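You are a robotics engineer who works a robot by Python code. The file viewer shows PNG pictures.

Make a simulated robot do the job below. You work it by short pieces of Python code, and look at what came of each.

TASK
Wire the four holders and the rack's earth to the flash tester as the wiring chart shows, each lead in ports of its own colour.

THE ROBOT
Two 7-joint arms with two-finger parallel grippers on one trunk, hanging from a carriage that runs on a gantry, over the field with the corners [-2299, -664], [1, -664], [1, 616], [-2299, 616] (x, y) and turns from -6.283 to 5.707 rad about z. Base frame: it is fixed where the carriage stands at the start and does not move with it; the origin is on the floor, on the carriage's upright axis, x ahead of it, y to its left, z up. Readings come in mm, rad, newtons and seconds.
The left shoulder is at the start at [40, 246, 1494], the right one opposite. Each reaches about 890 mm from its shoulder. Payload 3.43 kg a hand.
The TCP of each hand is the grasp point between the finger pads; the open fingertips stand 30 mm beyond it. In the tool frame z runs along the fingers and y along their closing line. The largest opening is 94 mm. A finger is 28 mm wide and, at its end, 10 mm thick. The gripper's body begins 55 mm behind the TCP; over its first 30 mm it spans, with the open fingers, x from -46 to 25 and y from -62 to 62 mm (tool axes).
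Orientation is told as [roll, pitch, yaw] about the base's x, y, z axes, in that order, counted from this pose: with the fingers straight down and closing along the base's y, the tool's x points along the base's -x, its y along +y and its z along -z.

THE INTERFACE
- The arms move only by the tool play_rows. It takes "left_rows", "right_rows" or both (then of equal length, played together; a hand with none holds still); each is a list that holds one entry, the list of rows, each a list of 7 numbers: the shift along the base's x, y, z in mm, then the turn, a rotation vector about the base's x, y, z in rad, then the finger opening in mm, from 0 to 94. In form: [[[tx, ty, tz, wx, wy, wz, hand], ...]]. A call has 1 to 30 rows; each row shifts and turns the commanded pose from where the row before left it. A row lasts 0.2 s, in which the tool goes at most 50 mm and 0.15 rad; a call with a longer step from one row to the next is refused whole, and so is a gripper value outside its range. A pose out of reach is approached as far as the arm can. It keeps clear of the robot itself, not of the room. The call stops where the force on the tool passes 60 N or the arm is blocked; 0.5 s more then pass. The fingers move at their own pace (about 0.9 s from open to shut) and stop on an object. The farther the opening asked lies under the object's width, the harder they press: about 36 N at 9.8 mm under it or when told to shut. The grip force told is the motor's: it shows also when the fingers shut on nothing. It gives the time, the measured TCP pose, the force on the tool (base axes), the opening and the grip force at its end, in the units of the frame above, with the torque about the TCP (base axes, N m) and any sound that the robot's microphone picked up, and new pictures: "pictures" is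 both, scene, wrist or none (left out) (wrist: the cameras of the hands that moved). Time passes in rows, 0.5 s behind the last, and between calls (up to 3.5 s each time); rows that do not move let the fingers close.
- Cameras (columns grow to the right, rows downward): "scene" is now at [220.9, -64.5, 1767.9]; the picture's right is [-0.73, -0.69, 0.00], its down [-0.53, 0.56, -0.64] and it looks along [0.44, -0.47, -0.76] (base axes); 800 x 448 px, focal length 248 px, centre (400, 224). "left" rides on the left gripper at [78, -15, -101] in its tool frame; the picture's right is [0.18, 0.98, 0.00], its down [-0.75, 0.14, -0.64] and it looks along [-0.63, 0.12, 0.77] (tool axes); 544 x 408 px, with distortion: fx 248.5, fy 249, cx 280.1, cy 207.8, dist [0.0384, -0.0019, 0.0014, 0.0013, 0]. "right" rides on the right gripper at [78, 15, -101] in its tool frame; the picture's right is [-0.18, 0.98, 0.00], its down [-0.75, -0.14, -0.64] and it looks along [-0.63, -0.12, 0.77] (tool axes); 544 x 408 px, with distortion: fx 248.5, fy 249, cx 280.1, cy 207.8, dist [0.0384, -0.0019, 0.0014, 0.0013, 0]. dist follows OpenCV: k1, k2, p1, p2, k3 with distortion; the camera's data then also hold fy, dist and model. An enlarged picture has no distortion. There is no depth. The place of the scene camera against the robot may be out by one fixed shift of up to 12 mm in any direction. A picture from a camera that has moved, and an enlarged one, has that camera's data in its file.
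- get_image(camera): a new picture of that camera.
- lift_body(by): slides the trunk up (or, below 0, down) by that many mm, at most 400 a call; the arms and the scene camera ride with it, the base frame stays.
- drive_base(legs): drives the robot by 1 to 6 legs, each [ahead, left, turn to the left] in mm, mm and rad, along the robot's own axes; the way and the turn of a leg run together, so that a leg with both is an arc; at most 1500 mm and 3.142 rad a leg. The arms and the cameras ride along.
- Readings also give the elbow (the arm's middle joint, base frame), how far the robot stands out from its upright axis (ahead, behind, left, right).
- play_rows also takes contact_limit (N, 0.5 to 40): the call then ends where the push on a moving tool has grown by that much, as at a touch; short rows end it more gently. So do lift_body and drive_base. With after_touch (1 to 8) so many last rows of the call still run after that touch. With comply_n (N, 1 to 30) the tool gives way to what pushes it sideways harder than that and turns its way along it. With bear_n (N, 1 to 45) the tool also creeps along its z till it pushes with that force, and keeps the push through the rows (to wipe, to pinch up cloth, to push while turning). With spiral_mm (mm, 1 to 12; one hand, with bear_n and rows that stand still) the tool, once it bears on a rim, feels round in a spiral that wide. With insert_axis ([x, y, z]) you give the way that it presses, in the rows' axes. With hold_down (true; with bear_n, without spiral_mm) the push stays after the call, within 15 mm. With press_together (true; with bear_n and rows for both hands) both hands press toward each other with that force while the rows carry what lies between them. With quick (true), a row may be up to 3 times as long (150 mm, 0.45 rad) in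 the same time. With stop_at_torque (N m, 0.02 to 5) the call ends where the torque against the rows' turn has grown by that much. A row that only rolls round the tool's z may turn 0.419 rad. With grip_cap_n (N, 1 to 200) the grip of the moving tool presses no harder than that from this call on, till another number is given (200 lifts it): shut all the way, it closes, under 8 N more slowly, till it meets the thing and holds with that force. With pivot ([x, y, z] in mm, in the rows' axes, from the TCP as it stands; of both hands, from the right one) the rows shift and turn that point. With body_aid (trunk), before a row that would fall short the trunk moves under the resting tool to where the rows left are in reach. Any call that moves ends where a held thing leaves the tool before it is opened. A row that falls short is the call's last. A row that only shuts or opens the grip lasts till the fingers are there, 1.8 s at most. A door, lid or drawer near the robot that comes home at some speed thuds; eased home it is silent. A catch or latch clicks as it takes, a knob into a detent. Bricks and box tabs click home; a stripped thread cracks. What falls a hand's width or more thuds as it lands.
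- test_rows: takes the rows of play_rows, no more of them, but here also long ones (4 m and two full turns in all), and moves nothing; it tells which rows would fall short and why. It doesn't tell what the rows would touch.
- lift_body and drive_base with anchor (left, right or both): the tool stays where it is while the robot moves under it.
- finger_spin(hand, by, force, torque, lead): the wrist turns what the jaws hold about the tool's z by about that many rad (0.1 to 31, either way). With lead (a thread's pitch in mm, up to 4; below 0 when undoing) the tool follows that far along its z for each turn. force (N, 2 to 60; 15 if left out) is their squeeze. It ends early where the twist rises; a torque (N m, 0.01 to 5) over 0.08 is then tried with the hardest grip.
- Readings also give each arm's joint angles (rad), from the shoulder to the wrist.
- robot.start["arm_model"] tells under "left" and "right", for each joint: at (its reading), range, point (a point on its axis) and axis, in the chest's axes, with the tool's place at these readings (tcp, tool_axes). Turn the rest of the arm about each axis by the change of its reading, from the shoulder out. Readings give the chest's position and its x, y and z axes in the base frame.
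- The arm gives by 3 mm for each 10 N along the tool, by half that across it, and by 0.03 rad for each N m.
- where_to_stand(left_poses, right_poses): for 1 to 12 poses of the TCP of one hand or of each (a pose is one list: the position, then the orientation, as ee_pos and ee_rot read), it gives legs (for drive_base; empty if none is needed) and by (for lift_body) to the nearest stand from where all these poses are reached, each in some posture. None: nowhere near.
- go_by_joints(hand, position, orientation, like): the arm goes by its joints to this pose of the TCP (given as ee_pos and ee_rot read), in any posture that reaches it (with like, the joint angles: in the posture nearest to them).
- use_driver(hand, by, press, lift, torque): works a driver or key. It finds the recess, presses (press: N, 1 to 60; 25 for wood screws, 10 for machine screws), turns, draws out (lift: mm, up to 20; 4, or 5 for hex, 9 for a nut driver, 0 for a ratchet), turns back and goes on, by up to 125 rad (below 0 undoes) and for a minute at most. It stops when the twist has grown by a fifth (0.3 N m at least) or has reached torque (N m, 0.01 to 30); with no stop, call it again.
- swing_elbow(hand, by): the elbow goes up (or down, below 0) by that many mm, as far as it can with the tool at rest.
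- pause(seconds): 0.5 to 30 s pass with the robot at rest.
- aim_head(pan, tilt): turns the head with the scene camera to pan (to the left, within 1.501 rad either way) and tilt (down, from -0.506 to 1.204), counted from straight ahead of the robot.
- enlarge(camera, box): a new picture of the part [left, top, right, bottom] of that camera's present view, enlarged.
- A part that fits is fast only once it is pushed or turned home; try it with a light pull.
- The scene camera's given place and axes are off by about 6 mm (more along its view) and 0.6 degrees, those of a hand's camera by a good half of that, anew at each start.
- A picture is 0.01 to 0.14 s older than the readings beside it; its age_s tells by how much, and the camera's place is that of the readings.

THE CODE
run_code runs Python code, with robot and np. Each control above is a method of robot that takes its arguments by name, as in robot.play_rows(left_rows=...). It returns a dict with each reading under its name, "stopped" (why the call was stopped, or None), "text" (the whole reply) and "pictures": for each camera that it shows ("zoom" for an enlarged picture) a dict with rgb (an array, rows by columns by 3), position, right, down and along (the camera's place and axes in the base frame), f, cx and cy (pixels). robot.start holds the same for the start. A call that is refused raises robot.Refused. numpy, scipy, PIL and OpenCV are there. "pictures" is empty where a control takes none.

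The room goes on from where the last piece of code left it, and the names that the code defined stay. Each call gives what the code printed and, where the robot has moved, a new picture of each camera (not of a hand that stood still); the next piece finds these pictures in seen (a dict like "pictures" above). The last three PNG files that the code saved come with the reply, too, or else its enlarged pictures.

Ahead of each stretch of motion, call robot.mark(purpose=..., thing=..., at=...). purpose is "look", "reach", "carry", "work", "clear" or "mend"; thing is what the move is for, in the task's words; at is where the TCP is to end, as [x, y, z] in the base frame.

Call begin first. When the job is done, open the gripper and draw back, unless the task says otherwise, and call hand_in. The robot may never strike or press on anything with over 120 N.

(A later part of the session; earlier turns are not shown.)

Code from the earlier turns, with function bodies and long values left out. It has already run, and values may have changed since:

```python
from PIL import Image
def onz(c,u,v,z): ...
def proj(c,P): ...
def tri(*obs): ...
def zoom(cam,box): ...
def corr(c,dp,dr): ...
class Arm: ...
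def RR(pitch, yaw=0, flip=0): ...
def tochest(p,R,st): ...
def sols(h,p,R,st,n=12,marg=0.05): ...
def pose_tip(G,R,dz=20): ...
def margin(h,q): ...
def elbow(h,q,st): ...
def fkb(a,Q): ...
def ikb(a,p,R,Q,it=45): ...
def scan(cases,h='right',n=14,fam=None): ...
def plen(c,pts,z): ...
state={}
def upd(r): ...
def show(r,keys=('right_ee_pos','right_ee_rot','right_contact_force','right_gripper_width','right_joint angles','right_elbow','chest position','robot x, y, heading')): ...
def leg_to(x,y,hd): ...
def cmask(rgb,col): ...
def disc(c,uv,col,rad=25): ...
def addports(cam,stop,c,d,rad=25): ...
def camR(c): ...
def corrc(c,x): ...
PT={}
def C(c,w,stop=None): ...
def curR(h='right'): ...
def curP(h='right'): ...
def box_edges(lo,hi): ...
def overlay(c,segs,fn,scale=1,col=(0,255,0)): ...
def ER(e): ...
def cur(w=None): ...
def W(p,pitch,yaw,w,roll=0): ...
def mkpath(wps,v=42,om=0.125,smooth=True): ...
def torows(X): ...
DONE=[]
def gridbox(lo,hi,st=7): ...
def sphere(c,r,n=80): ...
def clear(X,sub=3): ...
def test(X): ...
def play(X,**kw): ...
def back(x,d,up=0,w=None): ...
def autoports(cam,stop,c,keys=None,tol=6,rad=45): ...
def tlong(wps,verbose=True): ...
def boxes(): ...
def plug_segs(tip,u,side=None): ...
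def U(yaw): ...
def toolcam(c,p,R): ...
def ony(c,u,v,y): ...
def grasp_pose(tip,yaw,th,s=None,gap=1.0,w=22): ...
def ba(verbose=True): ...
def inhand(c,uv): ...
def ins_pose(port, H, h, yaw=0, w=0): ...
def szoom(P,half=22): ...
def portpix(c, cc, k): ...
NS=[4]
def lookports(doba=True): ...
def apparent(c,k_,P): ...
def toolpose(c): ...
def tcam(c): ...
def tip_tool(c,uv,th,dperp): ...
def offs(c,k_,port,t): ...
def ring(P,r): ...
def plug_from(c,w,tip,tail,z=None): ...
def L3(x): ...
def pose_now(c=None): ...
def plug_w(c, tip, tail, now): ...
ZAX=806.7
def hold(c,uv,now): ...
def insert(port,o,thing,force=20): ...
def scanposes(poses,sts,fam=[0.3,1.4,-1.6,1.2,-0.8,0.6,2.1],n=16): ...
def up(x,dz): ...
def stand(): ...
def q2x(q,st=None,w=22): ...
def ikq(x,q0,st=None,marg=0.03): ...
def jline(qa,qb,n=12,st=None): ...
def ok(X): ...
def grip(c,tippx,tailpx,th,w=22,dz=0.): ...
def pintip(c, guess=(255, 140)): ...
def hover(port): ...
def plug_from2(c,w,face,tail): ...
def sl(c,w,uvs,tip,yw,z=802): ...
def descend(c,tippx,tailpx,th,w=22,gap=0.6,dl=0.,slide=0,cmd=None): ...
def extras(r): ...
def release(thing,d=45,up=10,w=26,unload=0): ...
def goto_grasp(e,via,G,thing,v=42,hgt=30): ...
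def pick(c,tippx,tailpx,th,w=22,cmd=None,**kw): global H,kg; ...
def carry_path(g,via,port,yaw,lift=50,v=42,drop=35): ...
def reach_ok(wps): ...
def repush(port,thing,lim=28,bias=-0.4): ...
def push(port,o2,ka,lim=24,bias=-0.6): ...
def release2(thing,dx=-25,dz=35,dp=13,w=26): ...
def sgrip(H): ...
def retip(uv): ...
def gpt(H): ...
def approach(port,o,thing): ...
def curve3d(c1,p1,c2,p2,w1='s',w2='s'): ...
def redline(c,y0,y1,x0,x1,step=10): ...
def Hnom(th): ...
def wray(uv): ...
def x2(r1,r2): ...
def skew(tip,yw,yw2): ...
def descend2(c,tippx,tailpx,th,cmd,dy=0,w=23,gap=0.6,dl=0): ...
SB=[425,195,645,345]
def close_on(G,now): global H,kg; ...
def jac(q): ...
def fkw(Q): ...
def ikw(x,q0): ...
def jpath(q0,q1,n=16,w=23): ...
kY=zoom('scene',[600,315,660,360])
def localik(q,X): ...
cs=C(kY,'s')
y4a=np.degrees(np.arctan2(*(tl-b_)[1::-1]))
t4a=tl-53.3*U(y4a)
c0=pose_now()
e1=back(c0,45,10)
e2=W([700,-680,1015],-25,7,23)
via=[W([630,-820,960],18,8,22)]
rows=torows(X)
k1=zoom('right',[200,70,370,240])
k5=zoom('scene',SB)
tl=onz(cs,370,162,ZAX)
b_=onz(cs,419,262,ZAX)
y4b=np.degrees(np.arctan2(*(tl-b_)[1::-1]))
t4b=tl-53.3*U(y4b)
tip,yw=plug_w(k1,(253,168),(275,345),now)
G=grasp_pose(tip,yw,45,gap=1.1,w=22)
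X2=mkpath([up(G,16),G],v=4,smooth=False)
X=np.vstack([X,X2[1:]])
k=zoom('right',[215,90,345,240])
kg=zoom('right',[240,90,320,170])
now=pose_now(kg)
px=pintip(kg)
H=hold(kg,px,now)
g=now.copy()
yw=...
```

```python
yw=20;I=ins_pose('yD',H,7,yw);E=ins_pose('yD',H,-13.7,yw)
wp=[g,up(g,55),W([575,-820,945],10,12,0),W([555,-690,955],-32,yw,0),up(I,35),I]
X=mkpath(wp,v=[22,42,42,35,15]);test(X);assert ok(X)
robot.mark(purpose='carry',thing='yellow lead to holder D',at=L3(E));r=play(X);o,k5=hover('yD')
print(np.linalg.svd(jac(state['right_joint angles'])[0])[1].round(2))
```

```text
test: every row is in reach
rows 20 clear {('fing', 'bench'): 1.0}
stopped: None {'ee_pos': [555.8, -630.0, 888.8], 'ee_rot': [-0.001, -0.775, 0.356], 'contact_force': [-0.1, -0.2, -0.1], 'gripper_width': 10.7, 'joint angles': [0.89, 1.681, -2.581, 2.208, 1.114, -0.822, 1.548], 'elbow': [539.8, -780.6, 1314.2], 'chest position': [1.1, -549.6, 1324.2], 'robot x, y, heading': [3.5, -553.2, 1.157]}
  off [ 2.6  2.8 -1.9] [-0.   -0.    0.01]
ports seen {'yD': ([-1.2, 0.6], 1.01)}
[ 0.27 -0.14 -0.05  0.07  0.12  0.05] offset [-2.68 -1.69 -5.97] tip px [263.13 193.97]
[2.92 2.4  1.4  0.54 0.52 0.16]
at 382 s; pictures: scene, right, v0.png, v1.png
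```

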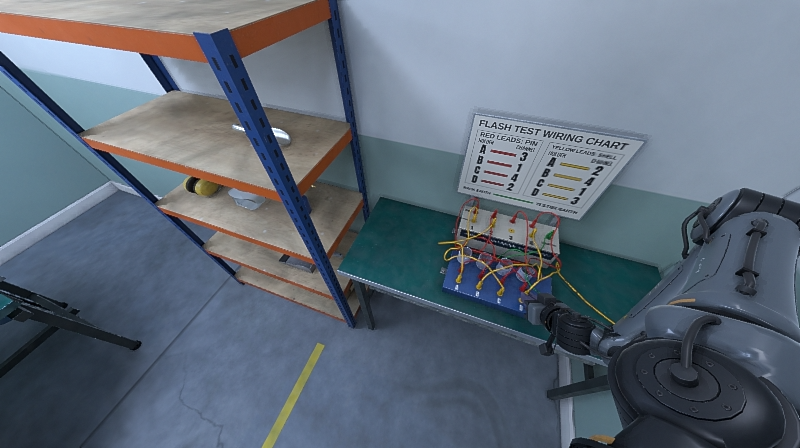

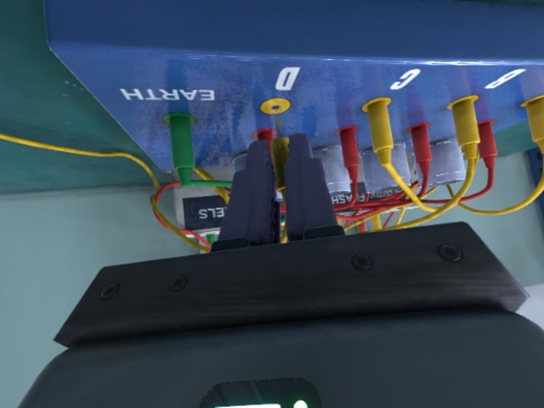

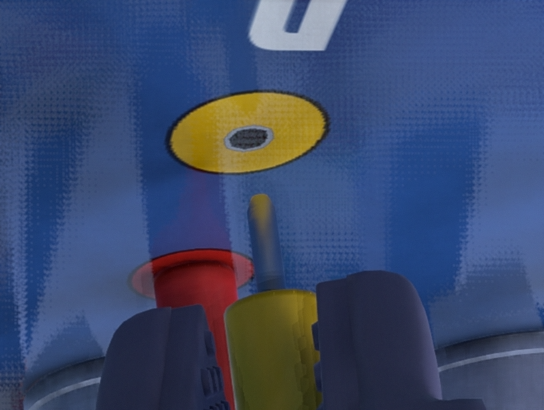

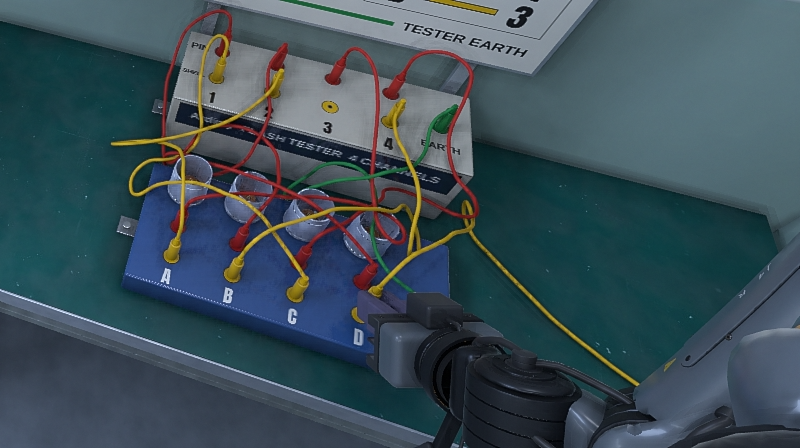

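```python
o=o-retip((260,194));print(o)
o2,ka=approach('yD',o,'yellow lead into holder D');Image.fromarray(ka['rgb']).save('v0.png')
print(proj(C(ka,'r',NS[0]),PT['yD']),robot.test_rows(right_rows=[[[0,0,-3,0,0,0,0]]*8])['text'])
```

```text
tip moved [ 0.1 -0.4 -0.1]
[-2.68 -1.42 -5.97]
stopped: None {'ee_pos': [552.4, -631.5, 884.9], 'ee_rot': [-0.001, -0.775, 0.354], 'contact_force': [0.7, 0.2, -0.6], 'gripper_width': 10.7, 'joint angles': [0.862, 1.646, -2.58, 2.196, 1.152, -0.831, 1.548], 'elbow': [543.3, -769.7, 1307.5], 'chest position': [1.2, -549.7, 1324.2], 'robot x, y, heading': [3.5, -553.2, 1.157]}
ports seen {'yD': ([-0.5, 4.3], 1.01)}
offset now [-0.4 -0.7 -1.2]
[254.17 182.46] every row is in reach
at 382 s; pictures: scene, right, v0.png
```

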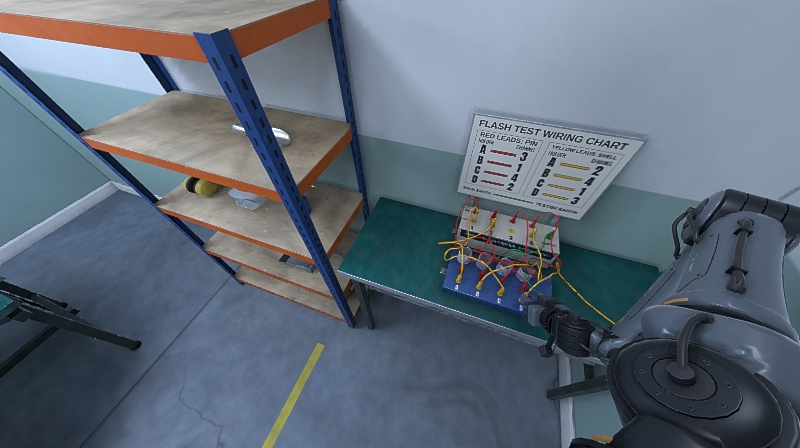

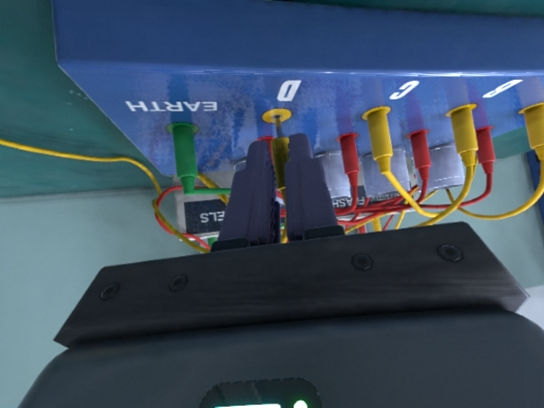

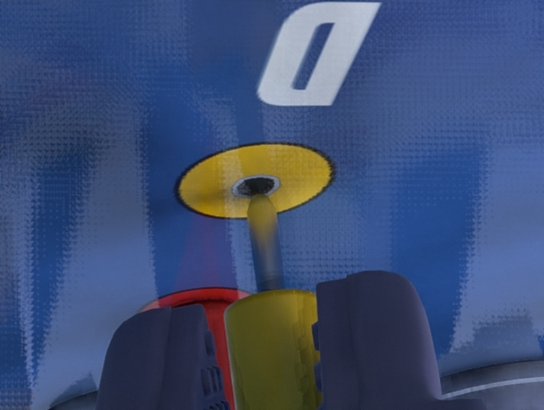

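```python
o2[1]=-0.2;r=push('yD',o2,ka)
```

```text
stopped: stopped in row 11 (right hand): the force on the tool changed by as much as was asked; the commanded pose now lies on the row's line, as far along as the tool got {'ee_pos': [549.3, -631.9, 870.0], 'ee_rot': [0.005, -0.787, 0.355], 'contact_force': [1.2, 2.1, -0.7], 'gripper_width': 10.7, 'joint angles': [0.803, 1.578, -2.573, 2.162, 1.239, -0.846, 1.545], 'elbow': [550.8, -755.6, 1288.5], 'chest position': [1.3, -549.4, 1316.6], 'robot x, y, heading': [3.5, -553.2, 1.157]}
['heard: snap']
tip - port [ -2.5   0.9 -13.8]
at 385 s; pictures: scene, right, v0.png
```

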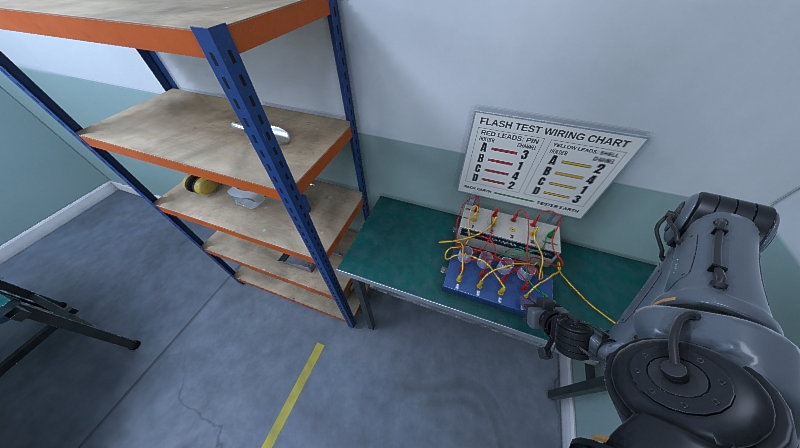

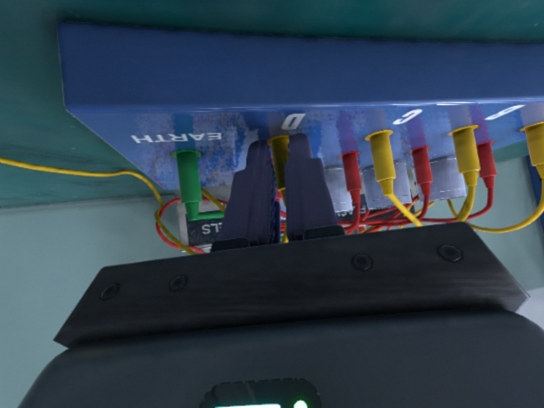

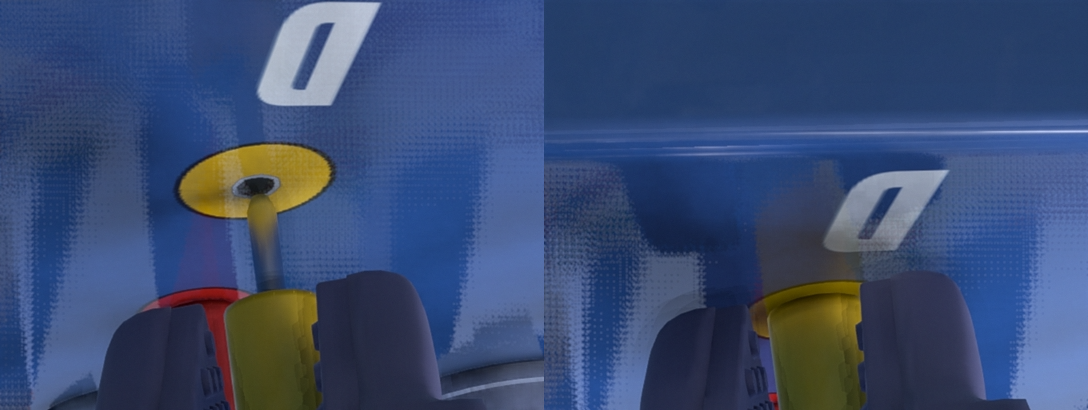

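```python
e=release2('yellow lead in holder D',dx=-26,dz=40,dp=13);DONE.append('yD')
kY=zoom('scene',[560,270,660,360]);Image.fromarray(kY['rgb']).save('v1.png')
```

```text
stopped: None {'ee_pos': [526.1, -642.1, 910.5], 'ee_rot': [-0.004, -0.55, 0.355], 'contact_force': [0.4, -0.5, 0.1], 'gripper_width': 25.6, 'joint angles': [0.719, 1.963, -2.217, 2.372, 0.492, -0.754, 1.827], 'elbow': [505.4, -818.3, 1390.0], 'chest position': [0.3, -548.8, 1321.7], 'robot x, y, heading': [3.5, -553.2, 1.157]}
at 387 s; pictures: scene, right, v0.png, v1.png
```

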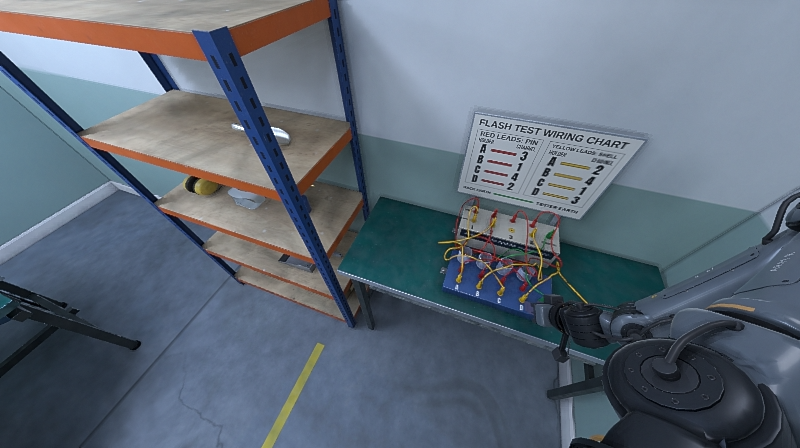

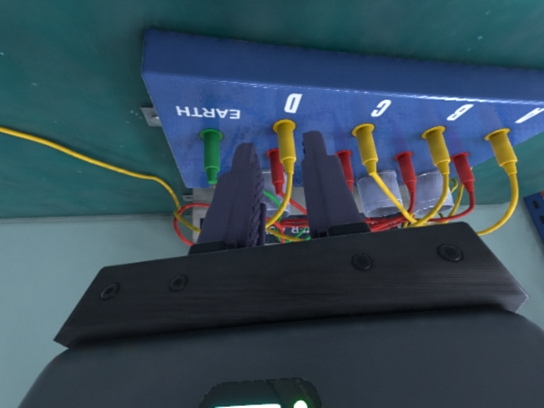

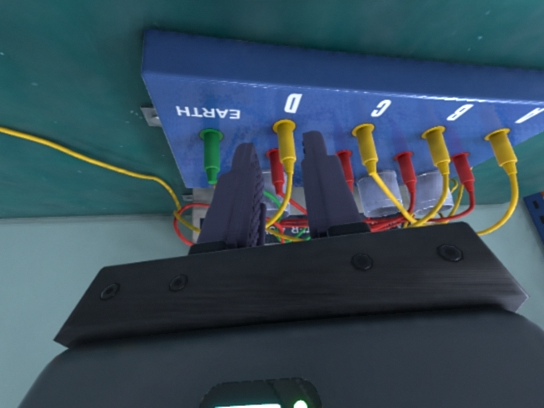

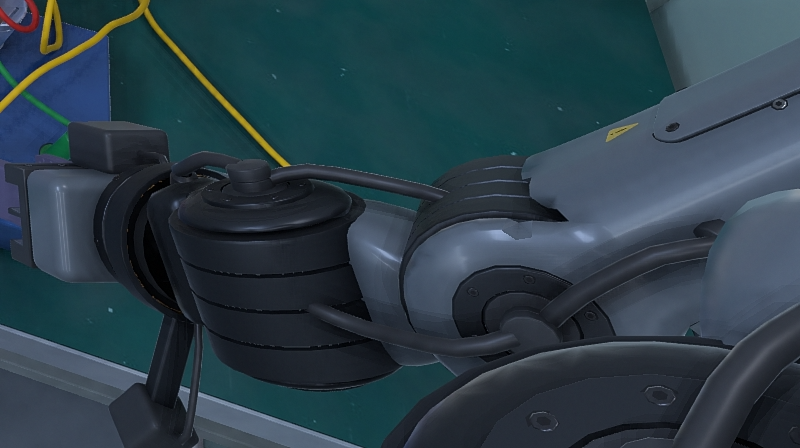

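```python
e[6]=23;G=grasp_pose(t4b+[0,3,0],14,45,w=23);via=[W([530,-740,935],-8,16,23),W([565,-880,910],32,14,23)]
print(reach_ok([e]+via+[up(G,40),G]))
X,k1,k5=goto_grasp(e,via,G,'yellow lead, plug for channel 3',hgt=40)
```

```text
(True, 'every row is in reach')
rows 14 {}
every row is in reach
stopped: None {'ee_pos': [593.7, -934.7, 872.7], 'ee_rot': [-0.003, 0.792, 0.242], 'contact_force': [-0.3, -0.9, 0.4], 'gripper_width': 22.8, 'joint angles': [0.185, 1.412, -1.857, 0.756, -0.981, 1.148, 1.681], 'elbow': [547.2, -739.8, 1237.0], 'chest position': [0.3, -548.7, 1321.7], 'robot x, y, heading': [3.4, -553.2, 1.157]}
  off [0.7 1.4 0.7] [-0.    0.01 -0.  ]
at 390 s; pictures: scene, right, v1.png, v2.png
```

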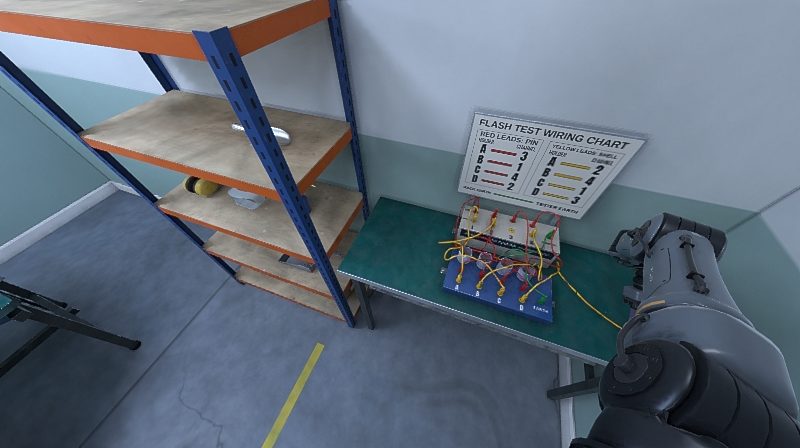

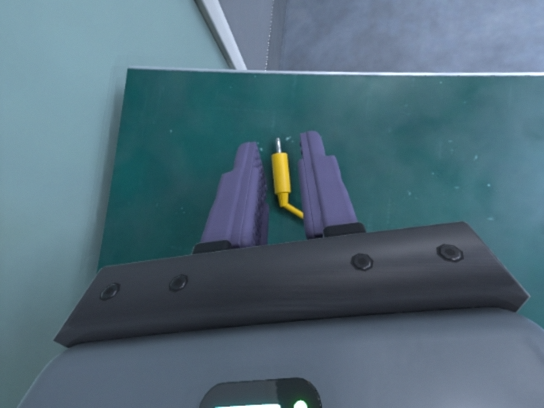

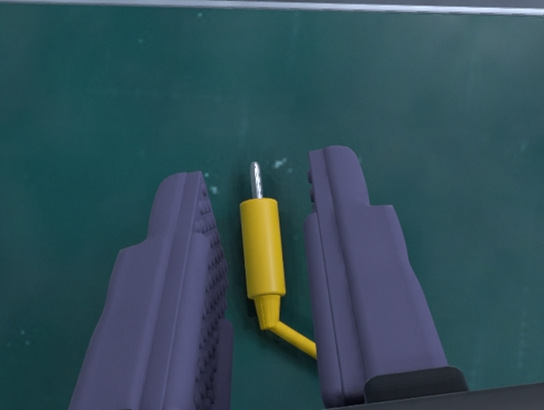

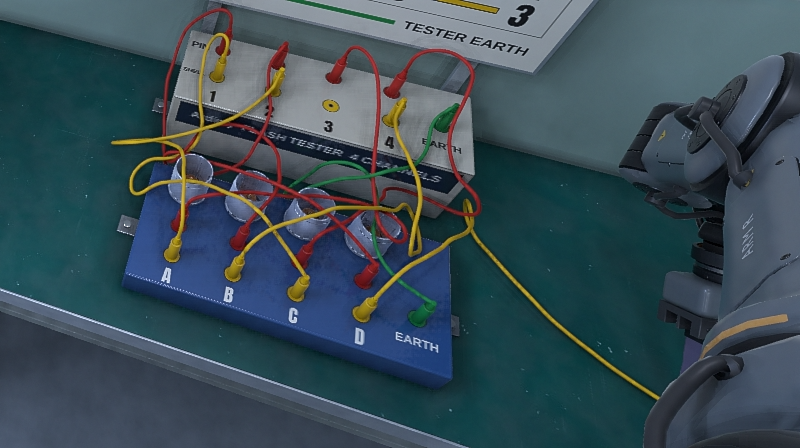

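```python
G,now=descend2(k1,(254,161),(269,327),45,X[-1],dy=0,w=22)
g=close_on(G,now)
for yw in(0,6,-6):
    I=ins_pose('y3',H,7,yw);E=ins_pose('y3',H,-18,yw)
    wp=[g,up(g,55),W([610,-830,980],15,10,0),W([670,-620,1040],-32,yw,0),I+[-12,0,38,0,0,0,0],I,E];print(yw,reach_ok(wp),clear(mkpath(wp[1:-1])))
    print(localik(state['right_joint angles'],mkpath(wp))[-1])
```

```text
tip [ 543.8 -952.5  806.7] len 53.3 yaw 11.5
test: every row is in reach
rows 6 clear {('fing', 'bench'): 0.6}
stopped: None {'ee_pos': [589.3, -944.0, 831.4], 'ee_rot': [-0.001, 0.793, 0.201], 'contact_force': [0.7, 0.2, 2.9], 'gripper_width': 22.9, 'joint angles': [0.056, 1.236, -1.866, 0.52, -0.813, 1.307, 1.815], 'elbow': [526.7, -738.8, 1178.8], 'chest position': [0.3, -548.8, 1321.7], 'robot x, y, heading': [3.5, -553.2, 1.157]}
  off [-2.1 -1.2 -0.2] [-0.    0.01  0.  ]
left [ 1.29  1.5   0.51  0.   -0.01  0.   -0.9 ]
stopped: None {'ee_pos': [591.9, -942.9, 832.2], 'ee_rot': [0.001, 0.793, 0.201], 'contact_force': [0.8, 0.6, -1.1], 'gripper_width': 10.4, 'joint angles': [0.059, 1.237, -1.871, 0.52, -0.813, 1.311, 1.815], 'elbow': [526.7, -738.8, 1178.8], 'chest position': [0.3, -548.8, 1321.7], 'robot x, y, heading': [3.5, -553.2, 1.157]}
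(257.60483870967744, 139.0)
t [16.4  0.2 51.8] s 23.2 th 45.4
0 (True, 'every row is in reach') {}
(array([ 0.07,  1.77, -0.96,  1.82, -0.41, -0.74,  2.77]), np.float64(0.3001684032009316), np.float64(6.210886755631257e-16))
6 (True, 'every row is in reach') {}
(array([ 0.14,  1.8 , -1.1 ,  1.83, -0.24, -0.69,  2.61]), np.float64(0.3109247410209724), np.float64(8.406235526788601e-16))
-6 (True, 'every row is in reach') {}
(array([ 0.35,  1.7 , -1.11,  1.79, -0.62, -0.79,  2.87]), np.float64(0.29784385876574015), np.float64(1.1153377836091845e-15))
at 393 s; pictures: scene, right, v1.png, v2.png
```

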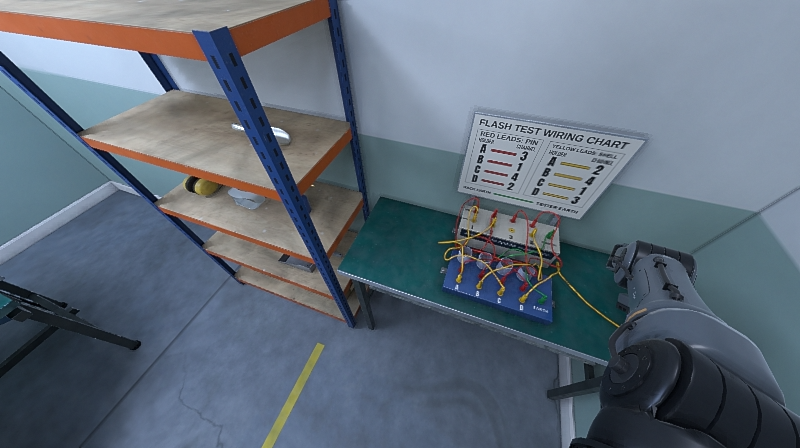

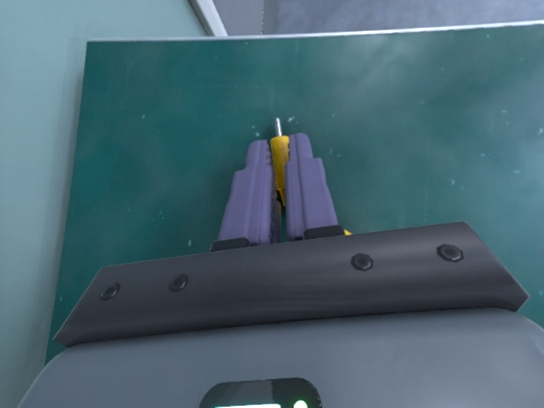

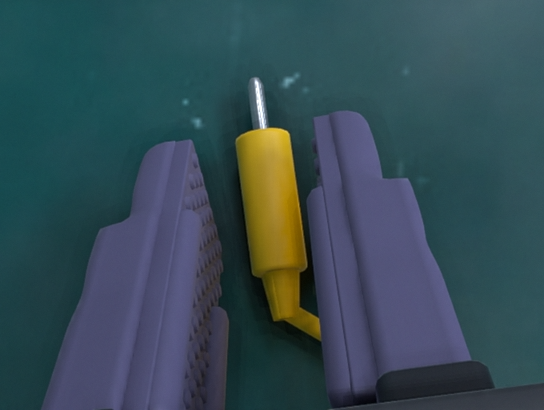

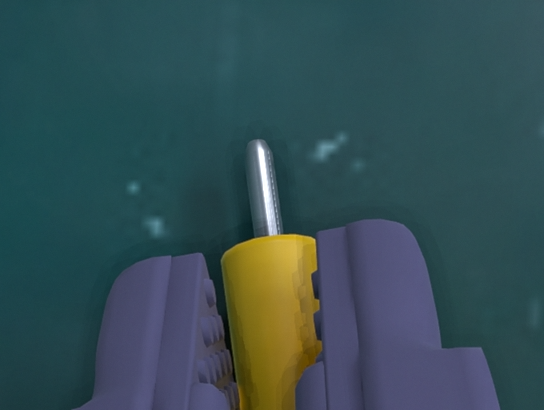

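```python
yw=3;I=ins_pose('y3',H,7,yw);E=ins_pose('y3',H,-13.7,yw)
wp=[g,up(g,55),W([610,-830,980],15,10,0),W([665,-630,1040],-30,yw,0),W([725,-556,1025],-43,yw,0),I+[-8,0,30,0,0,0,0],I]
X=mkpath(wp,v=[22,42,42,42,32,15]);test(X);assert ok(X)
robot.mark(purpose='carry',thing='yellow lead to tester channel 3',at=L3(E));r=play(X);o,k5=hover('y3')
print(np.linalg.svd(jac(state['right_joint angles'])[0])[1].round(2))
```

```text
test: every row is in reach
rows 22 clear {('fing', 'bench'): 0.5}
stopped: None {'ee_pos': [774.6, -558.6, 955.6], 'ee_rot': [0.0, -0.778, 0.049], 'contact_force': [0.1, 0.3, 0.5], 'gripper_width': 10.4, 'joint angles': [0.253, 1.831, -1.117, 1.871, -0.38, -0.702, 2.697], 'elbow': [548.2, -748.5, 1382.9], 'chest position': [1.8, -550.7, 1320.9], 'robot x, y, heading': [3.5, -553.2, 1.157]}
  off [-0.2 -1.5  0.6] [ 0.  0. -0.]
ports seen {'y3': ([0.2, 0.7], 1.04)}
[-0.05 -0.16 -0.06  0.08 -0.02 -0.01] offset [-0.62  0.66 -6.18] tip px [257.78 189.96]
[3.22 2.9  1.15 0.66 0.56 0.3 ]
at 397 s; pictures: scene, right, v0.png, v1.png
```

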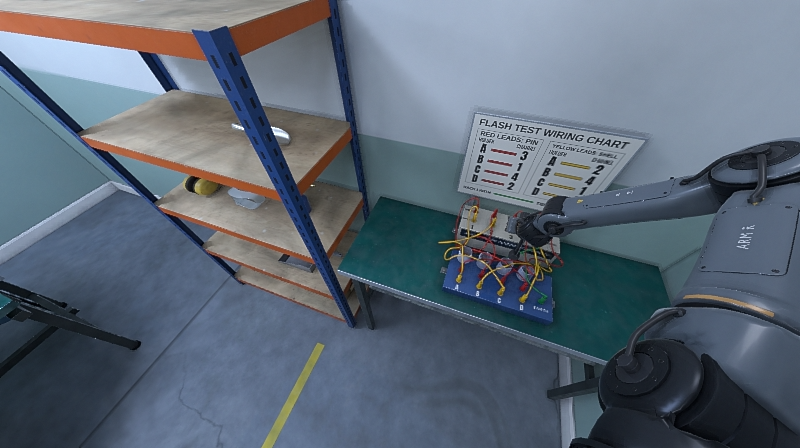

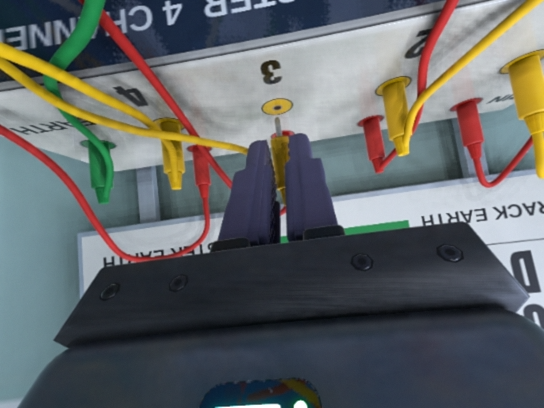

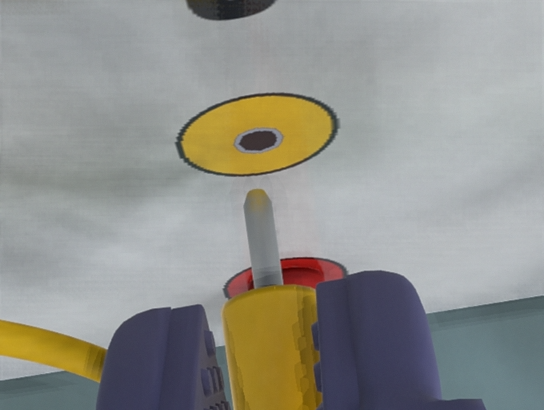

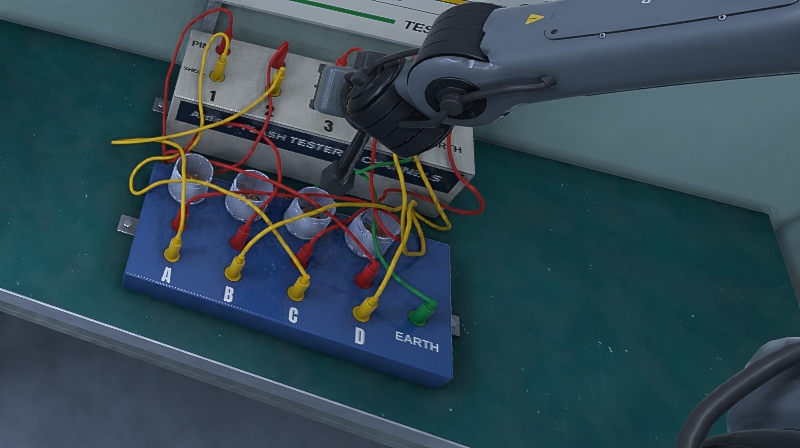

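```python
o2,ka=approach('y3',o,'yellow lead into tester channel 3');r=push('y3',o2,ka)
```

```text
stopped: None {'ee_pos': [774.2, -555.9, 950.1], 'ee_rot': [0.0, -0.778, 0.049], 'contact_force': [-0.3, -0.6, -0.3], 'gripper_width': 10.4, 'joint angles': [0.25, 1.819, -1.117, 1.862, -0.377, -0.707, 2.693], 'elbow': [550.1, -748.1, 1378.1], 'chest position': [1.8, -550.6, 1320.9], 'robot x, y, heading': [3.5, -553.2, 1.157]}
ports seen {'y3': ([1.1, -1.2], 1.07)}
offset now [-0.  -0.5 -1.8]
stopped: stopped in row 12 (right hand): the force on the tool changed by as much as was asked; the commanded pose now lies on the row's line, as far along as the tool got {'ee_pos': [774.6, -555.6, 933.6], 'ee_rot': [-0.003, -0.798, 0.055], 'contact_force': [0.7, -2.2, 2.7], 'gripper_width': 10.4, 'joint angles': [0.232, 1.775, -1.131, 1.834, -0.325, -0.745, 2.658], 'elbow': [550.9, -746.7, 1366.1], 'chest position': [2.7, -550.0, 1321.3], 'robot x, y, heading': [3.6, -553.2, 1.157]}
['heard: snap']
tip - port [  1.5   1.3 -14. ]
at 401 s; pictures: scene, right, v0.png
```

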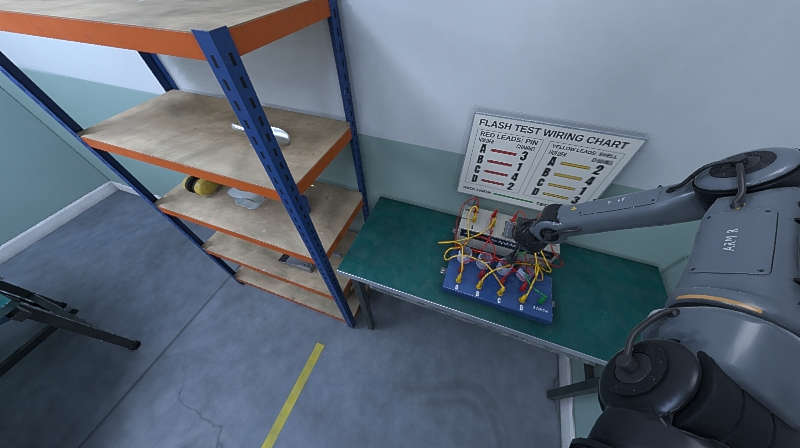

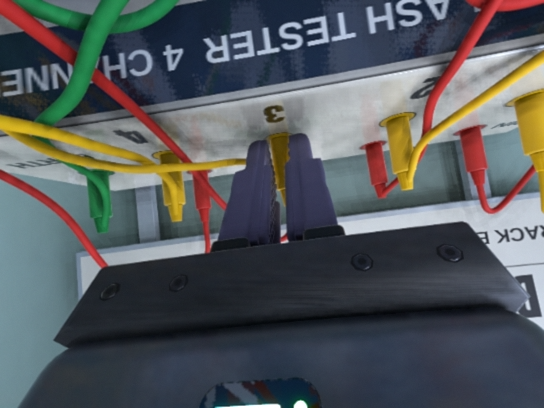

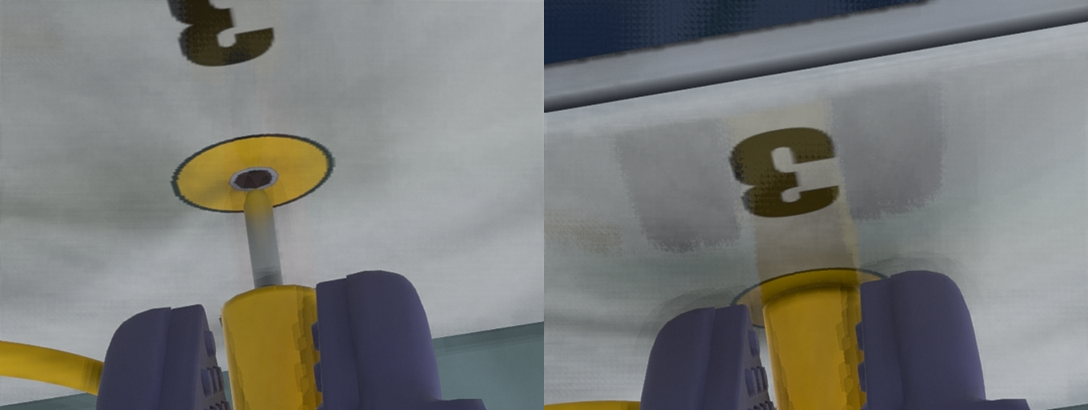

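```python
kL=zoom('right',[340,70,544,223]);kR=zoom('right',[50,110,254,263])
c0=pose_now();c0[6]=24;e1=back(c0,45,10);e2=W([690,-580,1030],-32,4,40);e=W([570,-790,1080],-15,8,94)
X=mkpath([c0,e1,e2,e],v=[22,38,42]);test(X);assert ok(X)
robot.mark(purpose='clear',thing='yellow lead in channel 3',at=L3(e))
r=play([[0,0,0,0,0,0,24]]+torows(X));DONE.append('y3')
Image.fromarray(np.hstack([kR['rgb'],kL['rgb']])).save('v0.png')
kA=zoom('scene',[430,195,590,325]);Image.fromarray(kA['rgb']).save('v1.png')
kC=zoom('scene',[450,100,655,225]);Image.fromarray(kC['rgb']).save('v2.png')
```

```text
test: every row is in reach
rows 13 clear {('fing', 'tester'): 2.9}
stopped: None {'ee_pos': [568.0, -790.3, 1078.4], 'ee_rot': [0.001, -0.247, 0.143], 'contact_force': [-0.1, 0.7, 0.2], 'gripper_width': 93.9, 'joint angles': [-0.194, 2.55, -1.831, 2.3, 0.504, 0.101, 2.492], 'elbow': [456.4, -660.2, 1581.2], 'chest position': [2.3, -549.8, 1321.8], 'robot x, y, heading': [3.5, -553.2, 1.157]}
at 406 s; pictures: scene, right, v0.png, v1.png, v2.png
```

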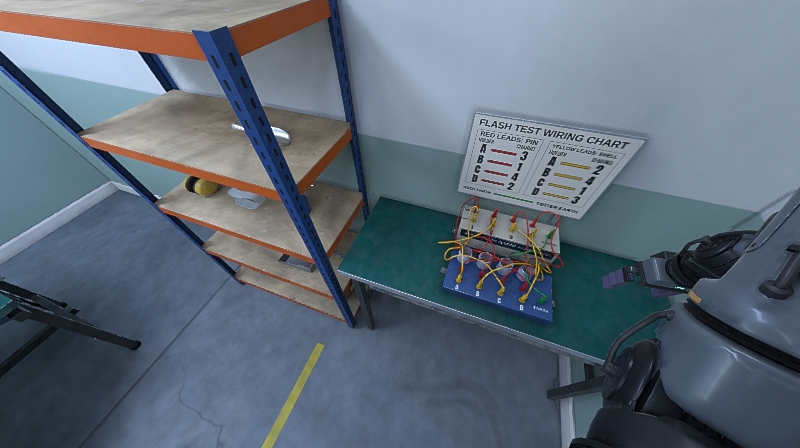

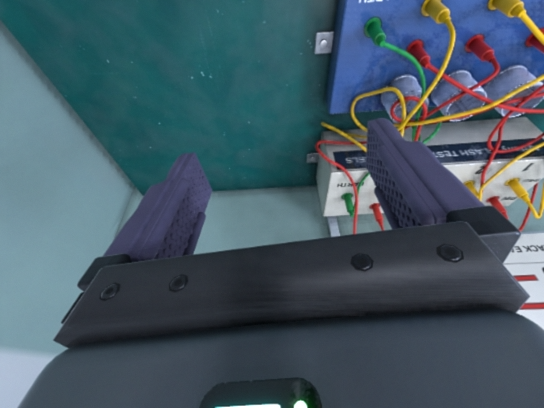

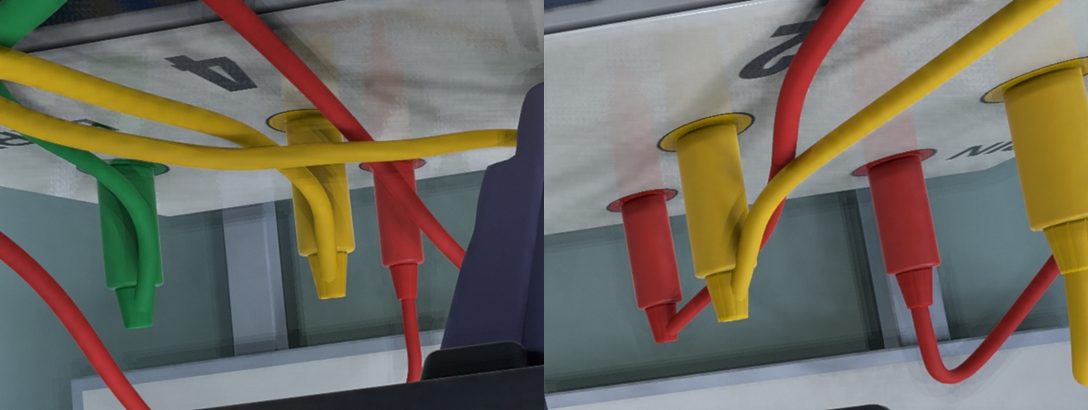

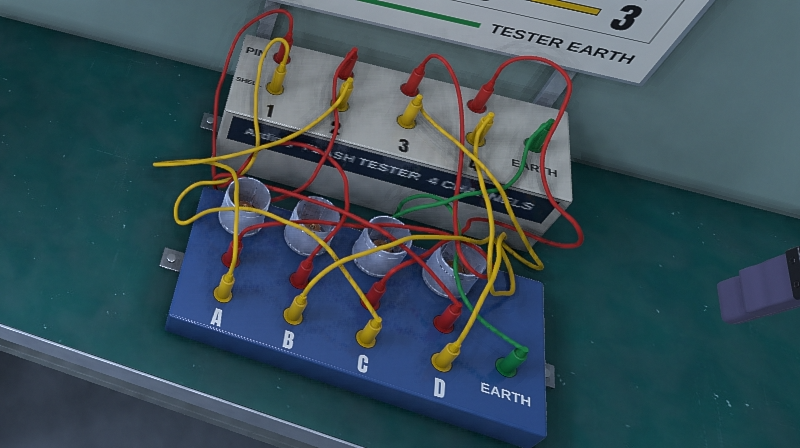

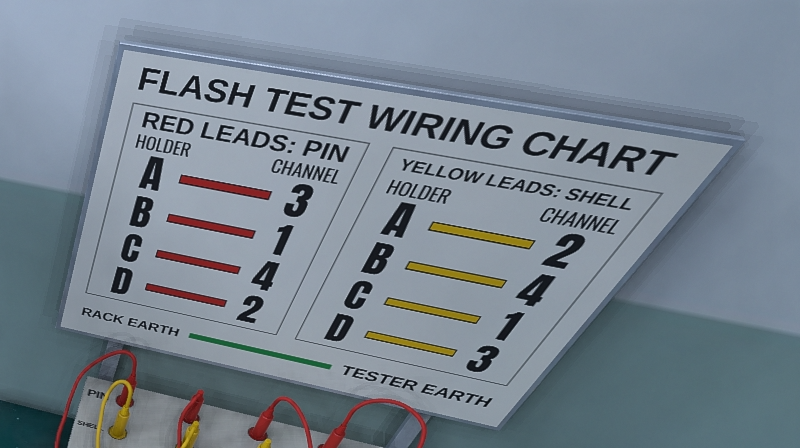

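```python
from PIL import ImageDraw
for i,b in enumerate(([462,198,566,256],[448,262,556,322])):
    c=zoom('scene',b);im=Image.fromarray(c['rgb']).resize((1600,896),Image.LANCZOS);d=ImageDraw.Draw(im);cc=C(c,'s')
    for n in DONE:
        for h in(0,39.5):
            u=proj(cc,PT[n]+[0,0,h])*2;d.ellipse([u[0]-3,u[1]-3,u[0]+3,u[1]+3],fill=(0,255,255))
    im.save(f'v{i}.png')
print(len(DONE),DONE)
```

```text
18 ['r4', 'rC', 'r3', 'rA', 'r1', 'rB', 'y1', 'yC', 'r2', 'rD', 'yA', 'y2', 'gR', 'gT', 'yB', 'y4', 'yD', 'y3']
at 406 s; pictures: v0.png, v1.png
```

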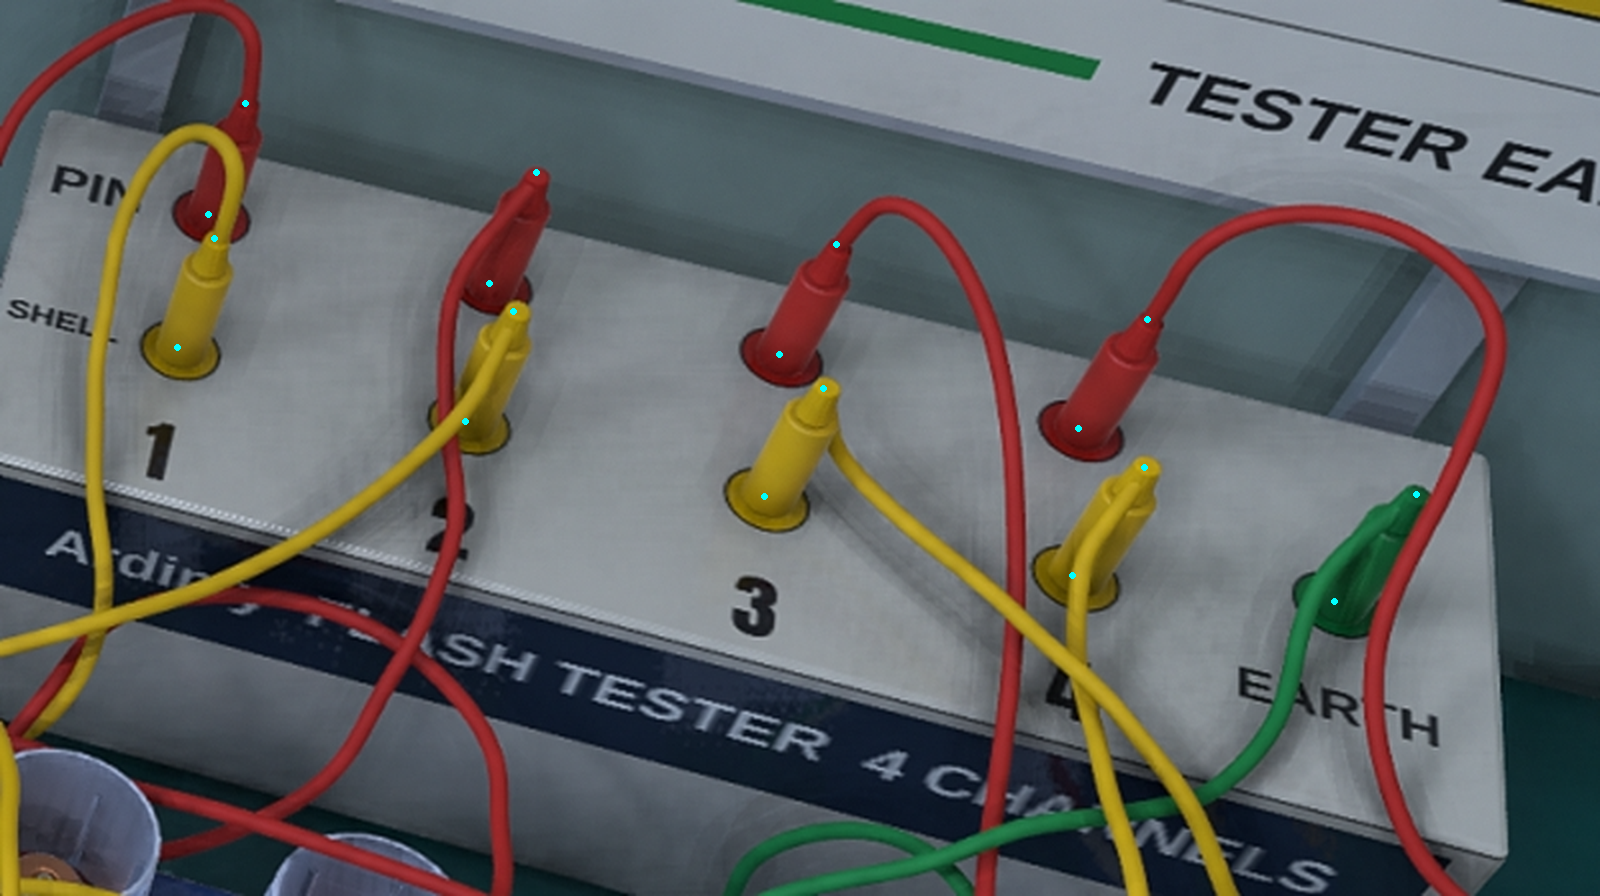

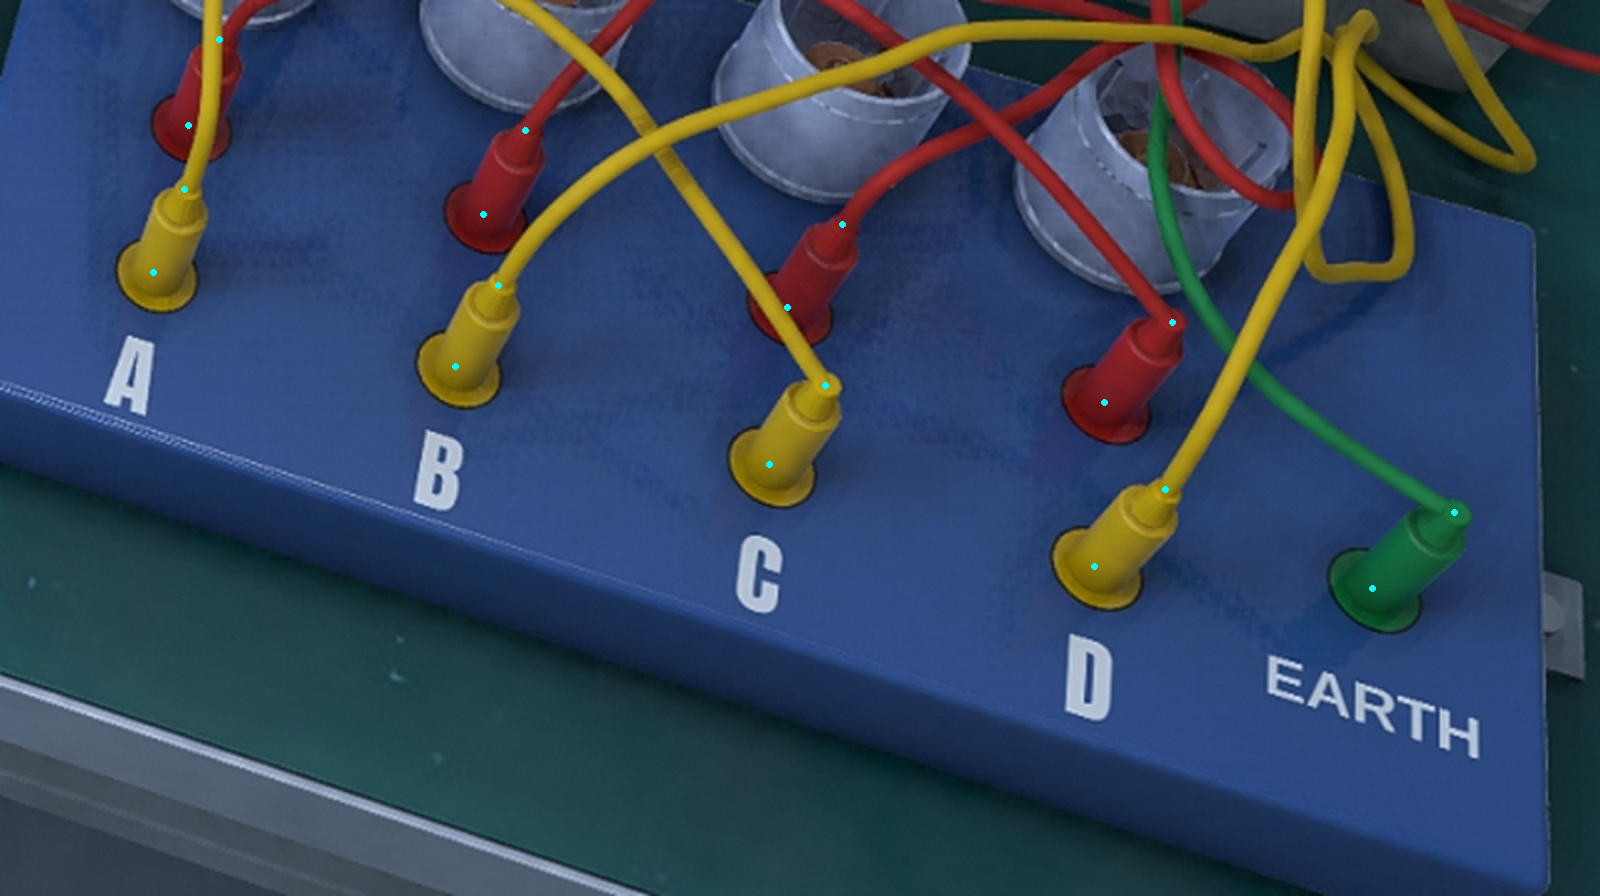

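Request:
hand_in()

```text
Handed in.
```

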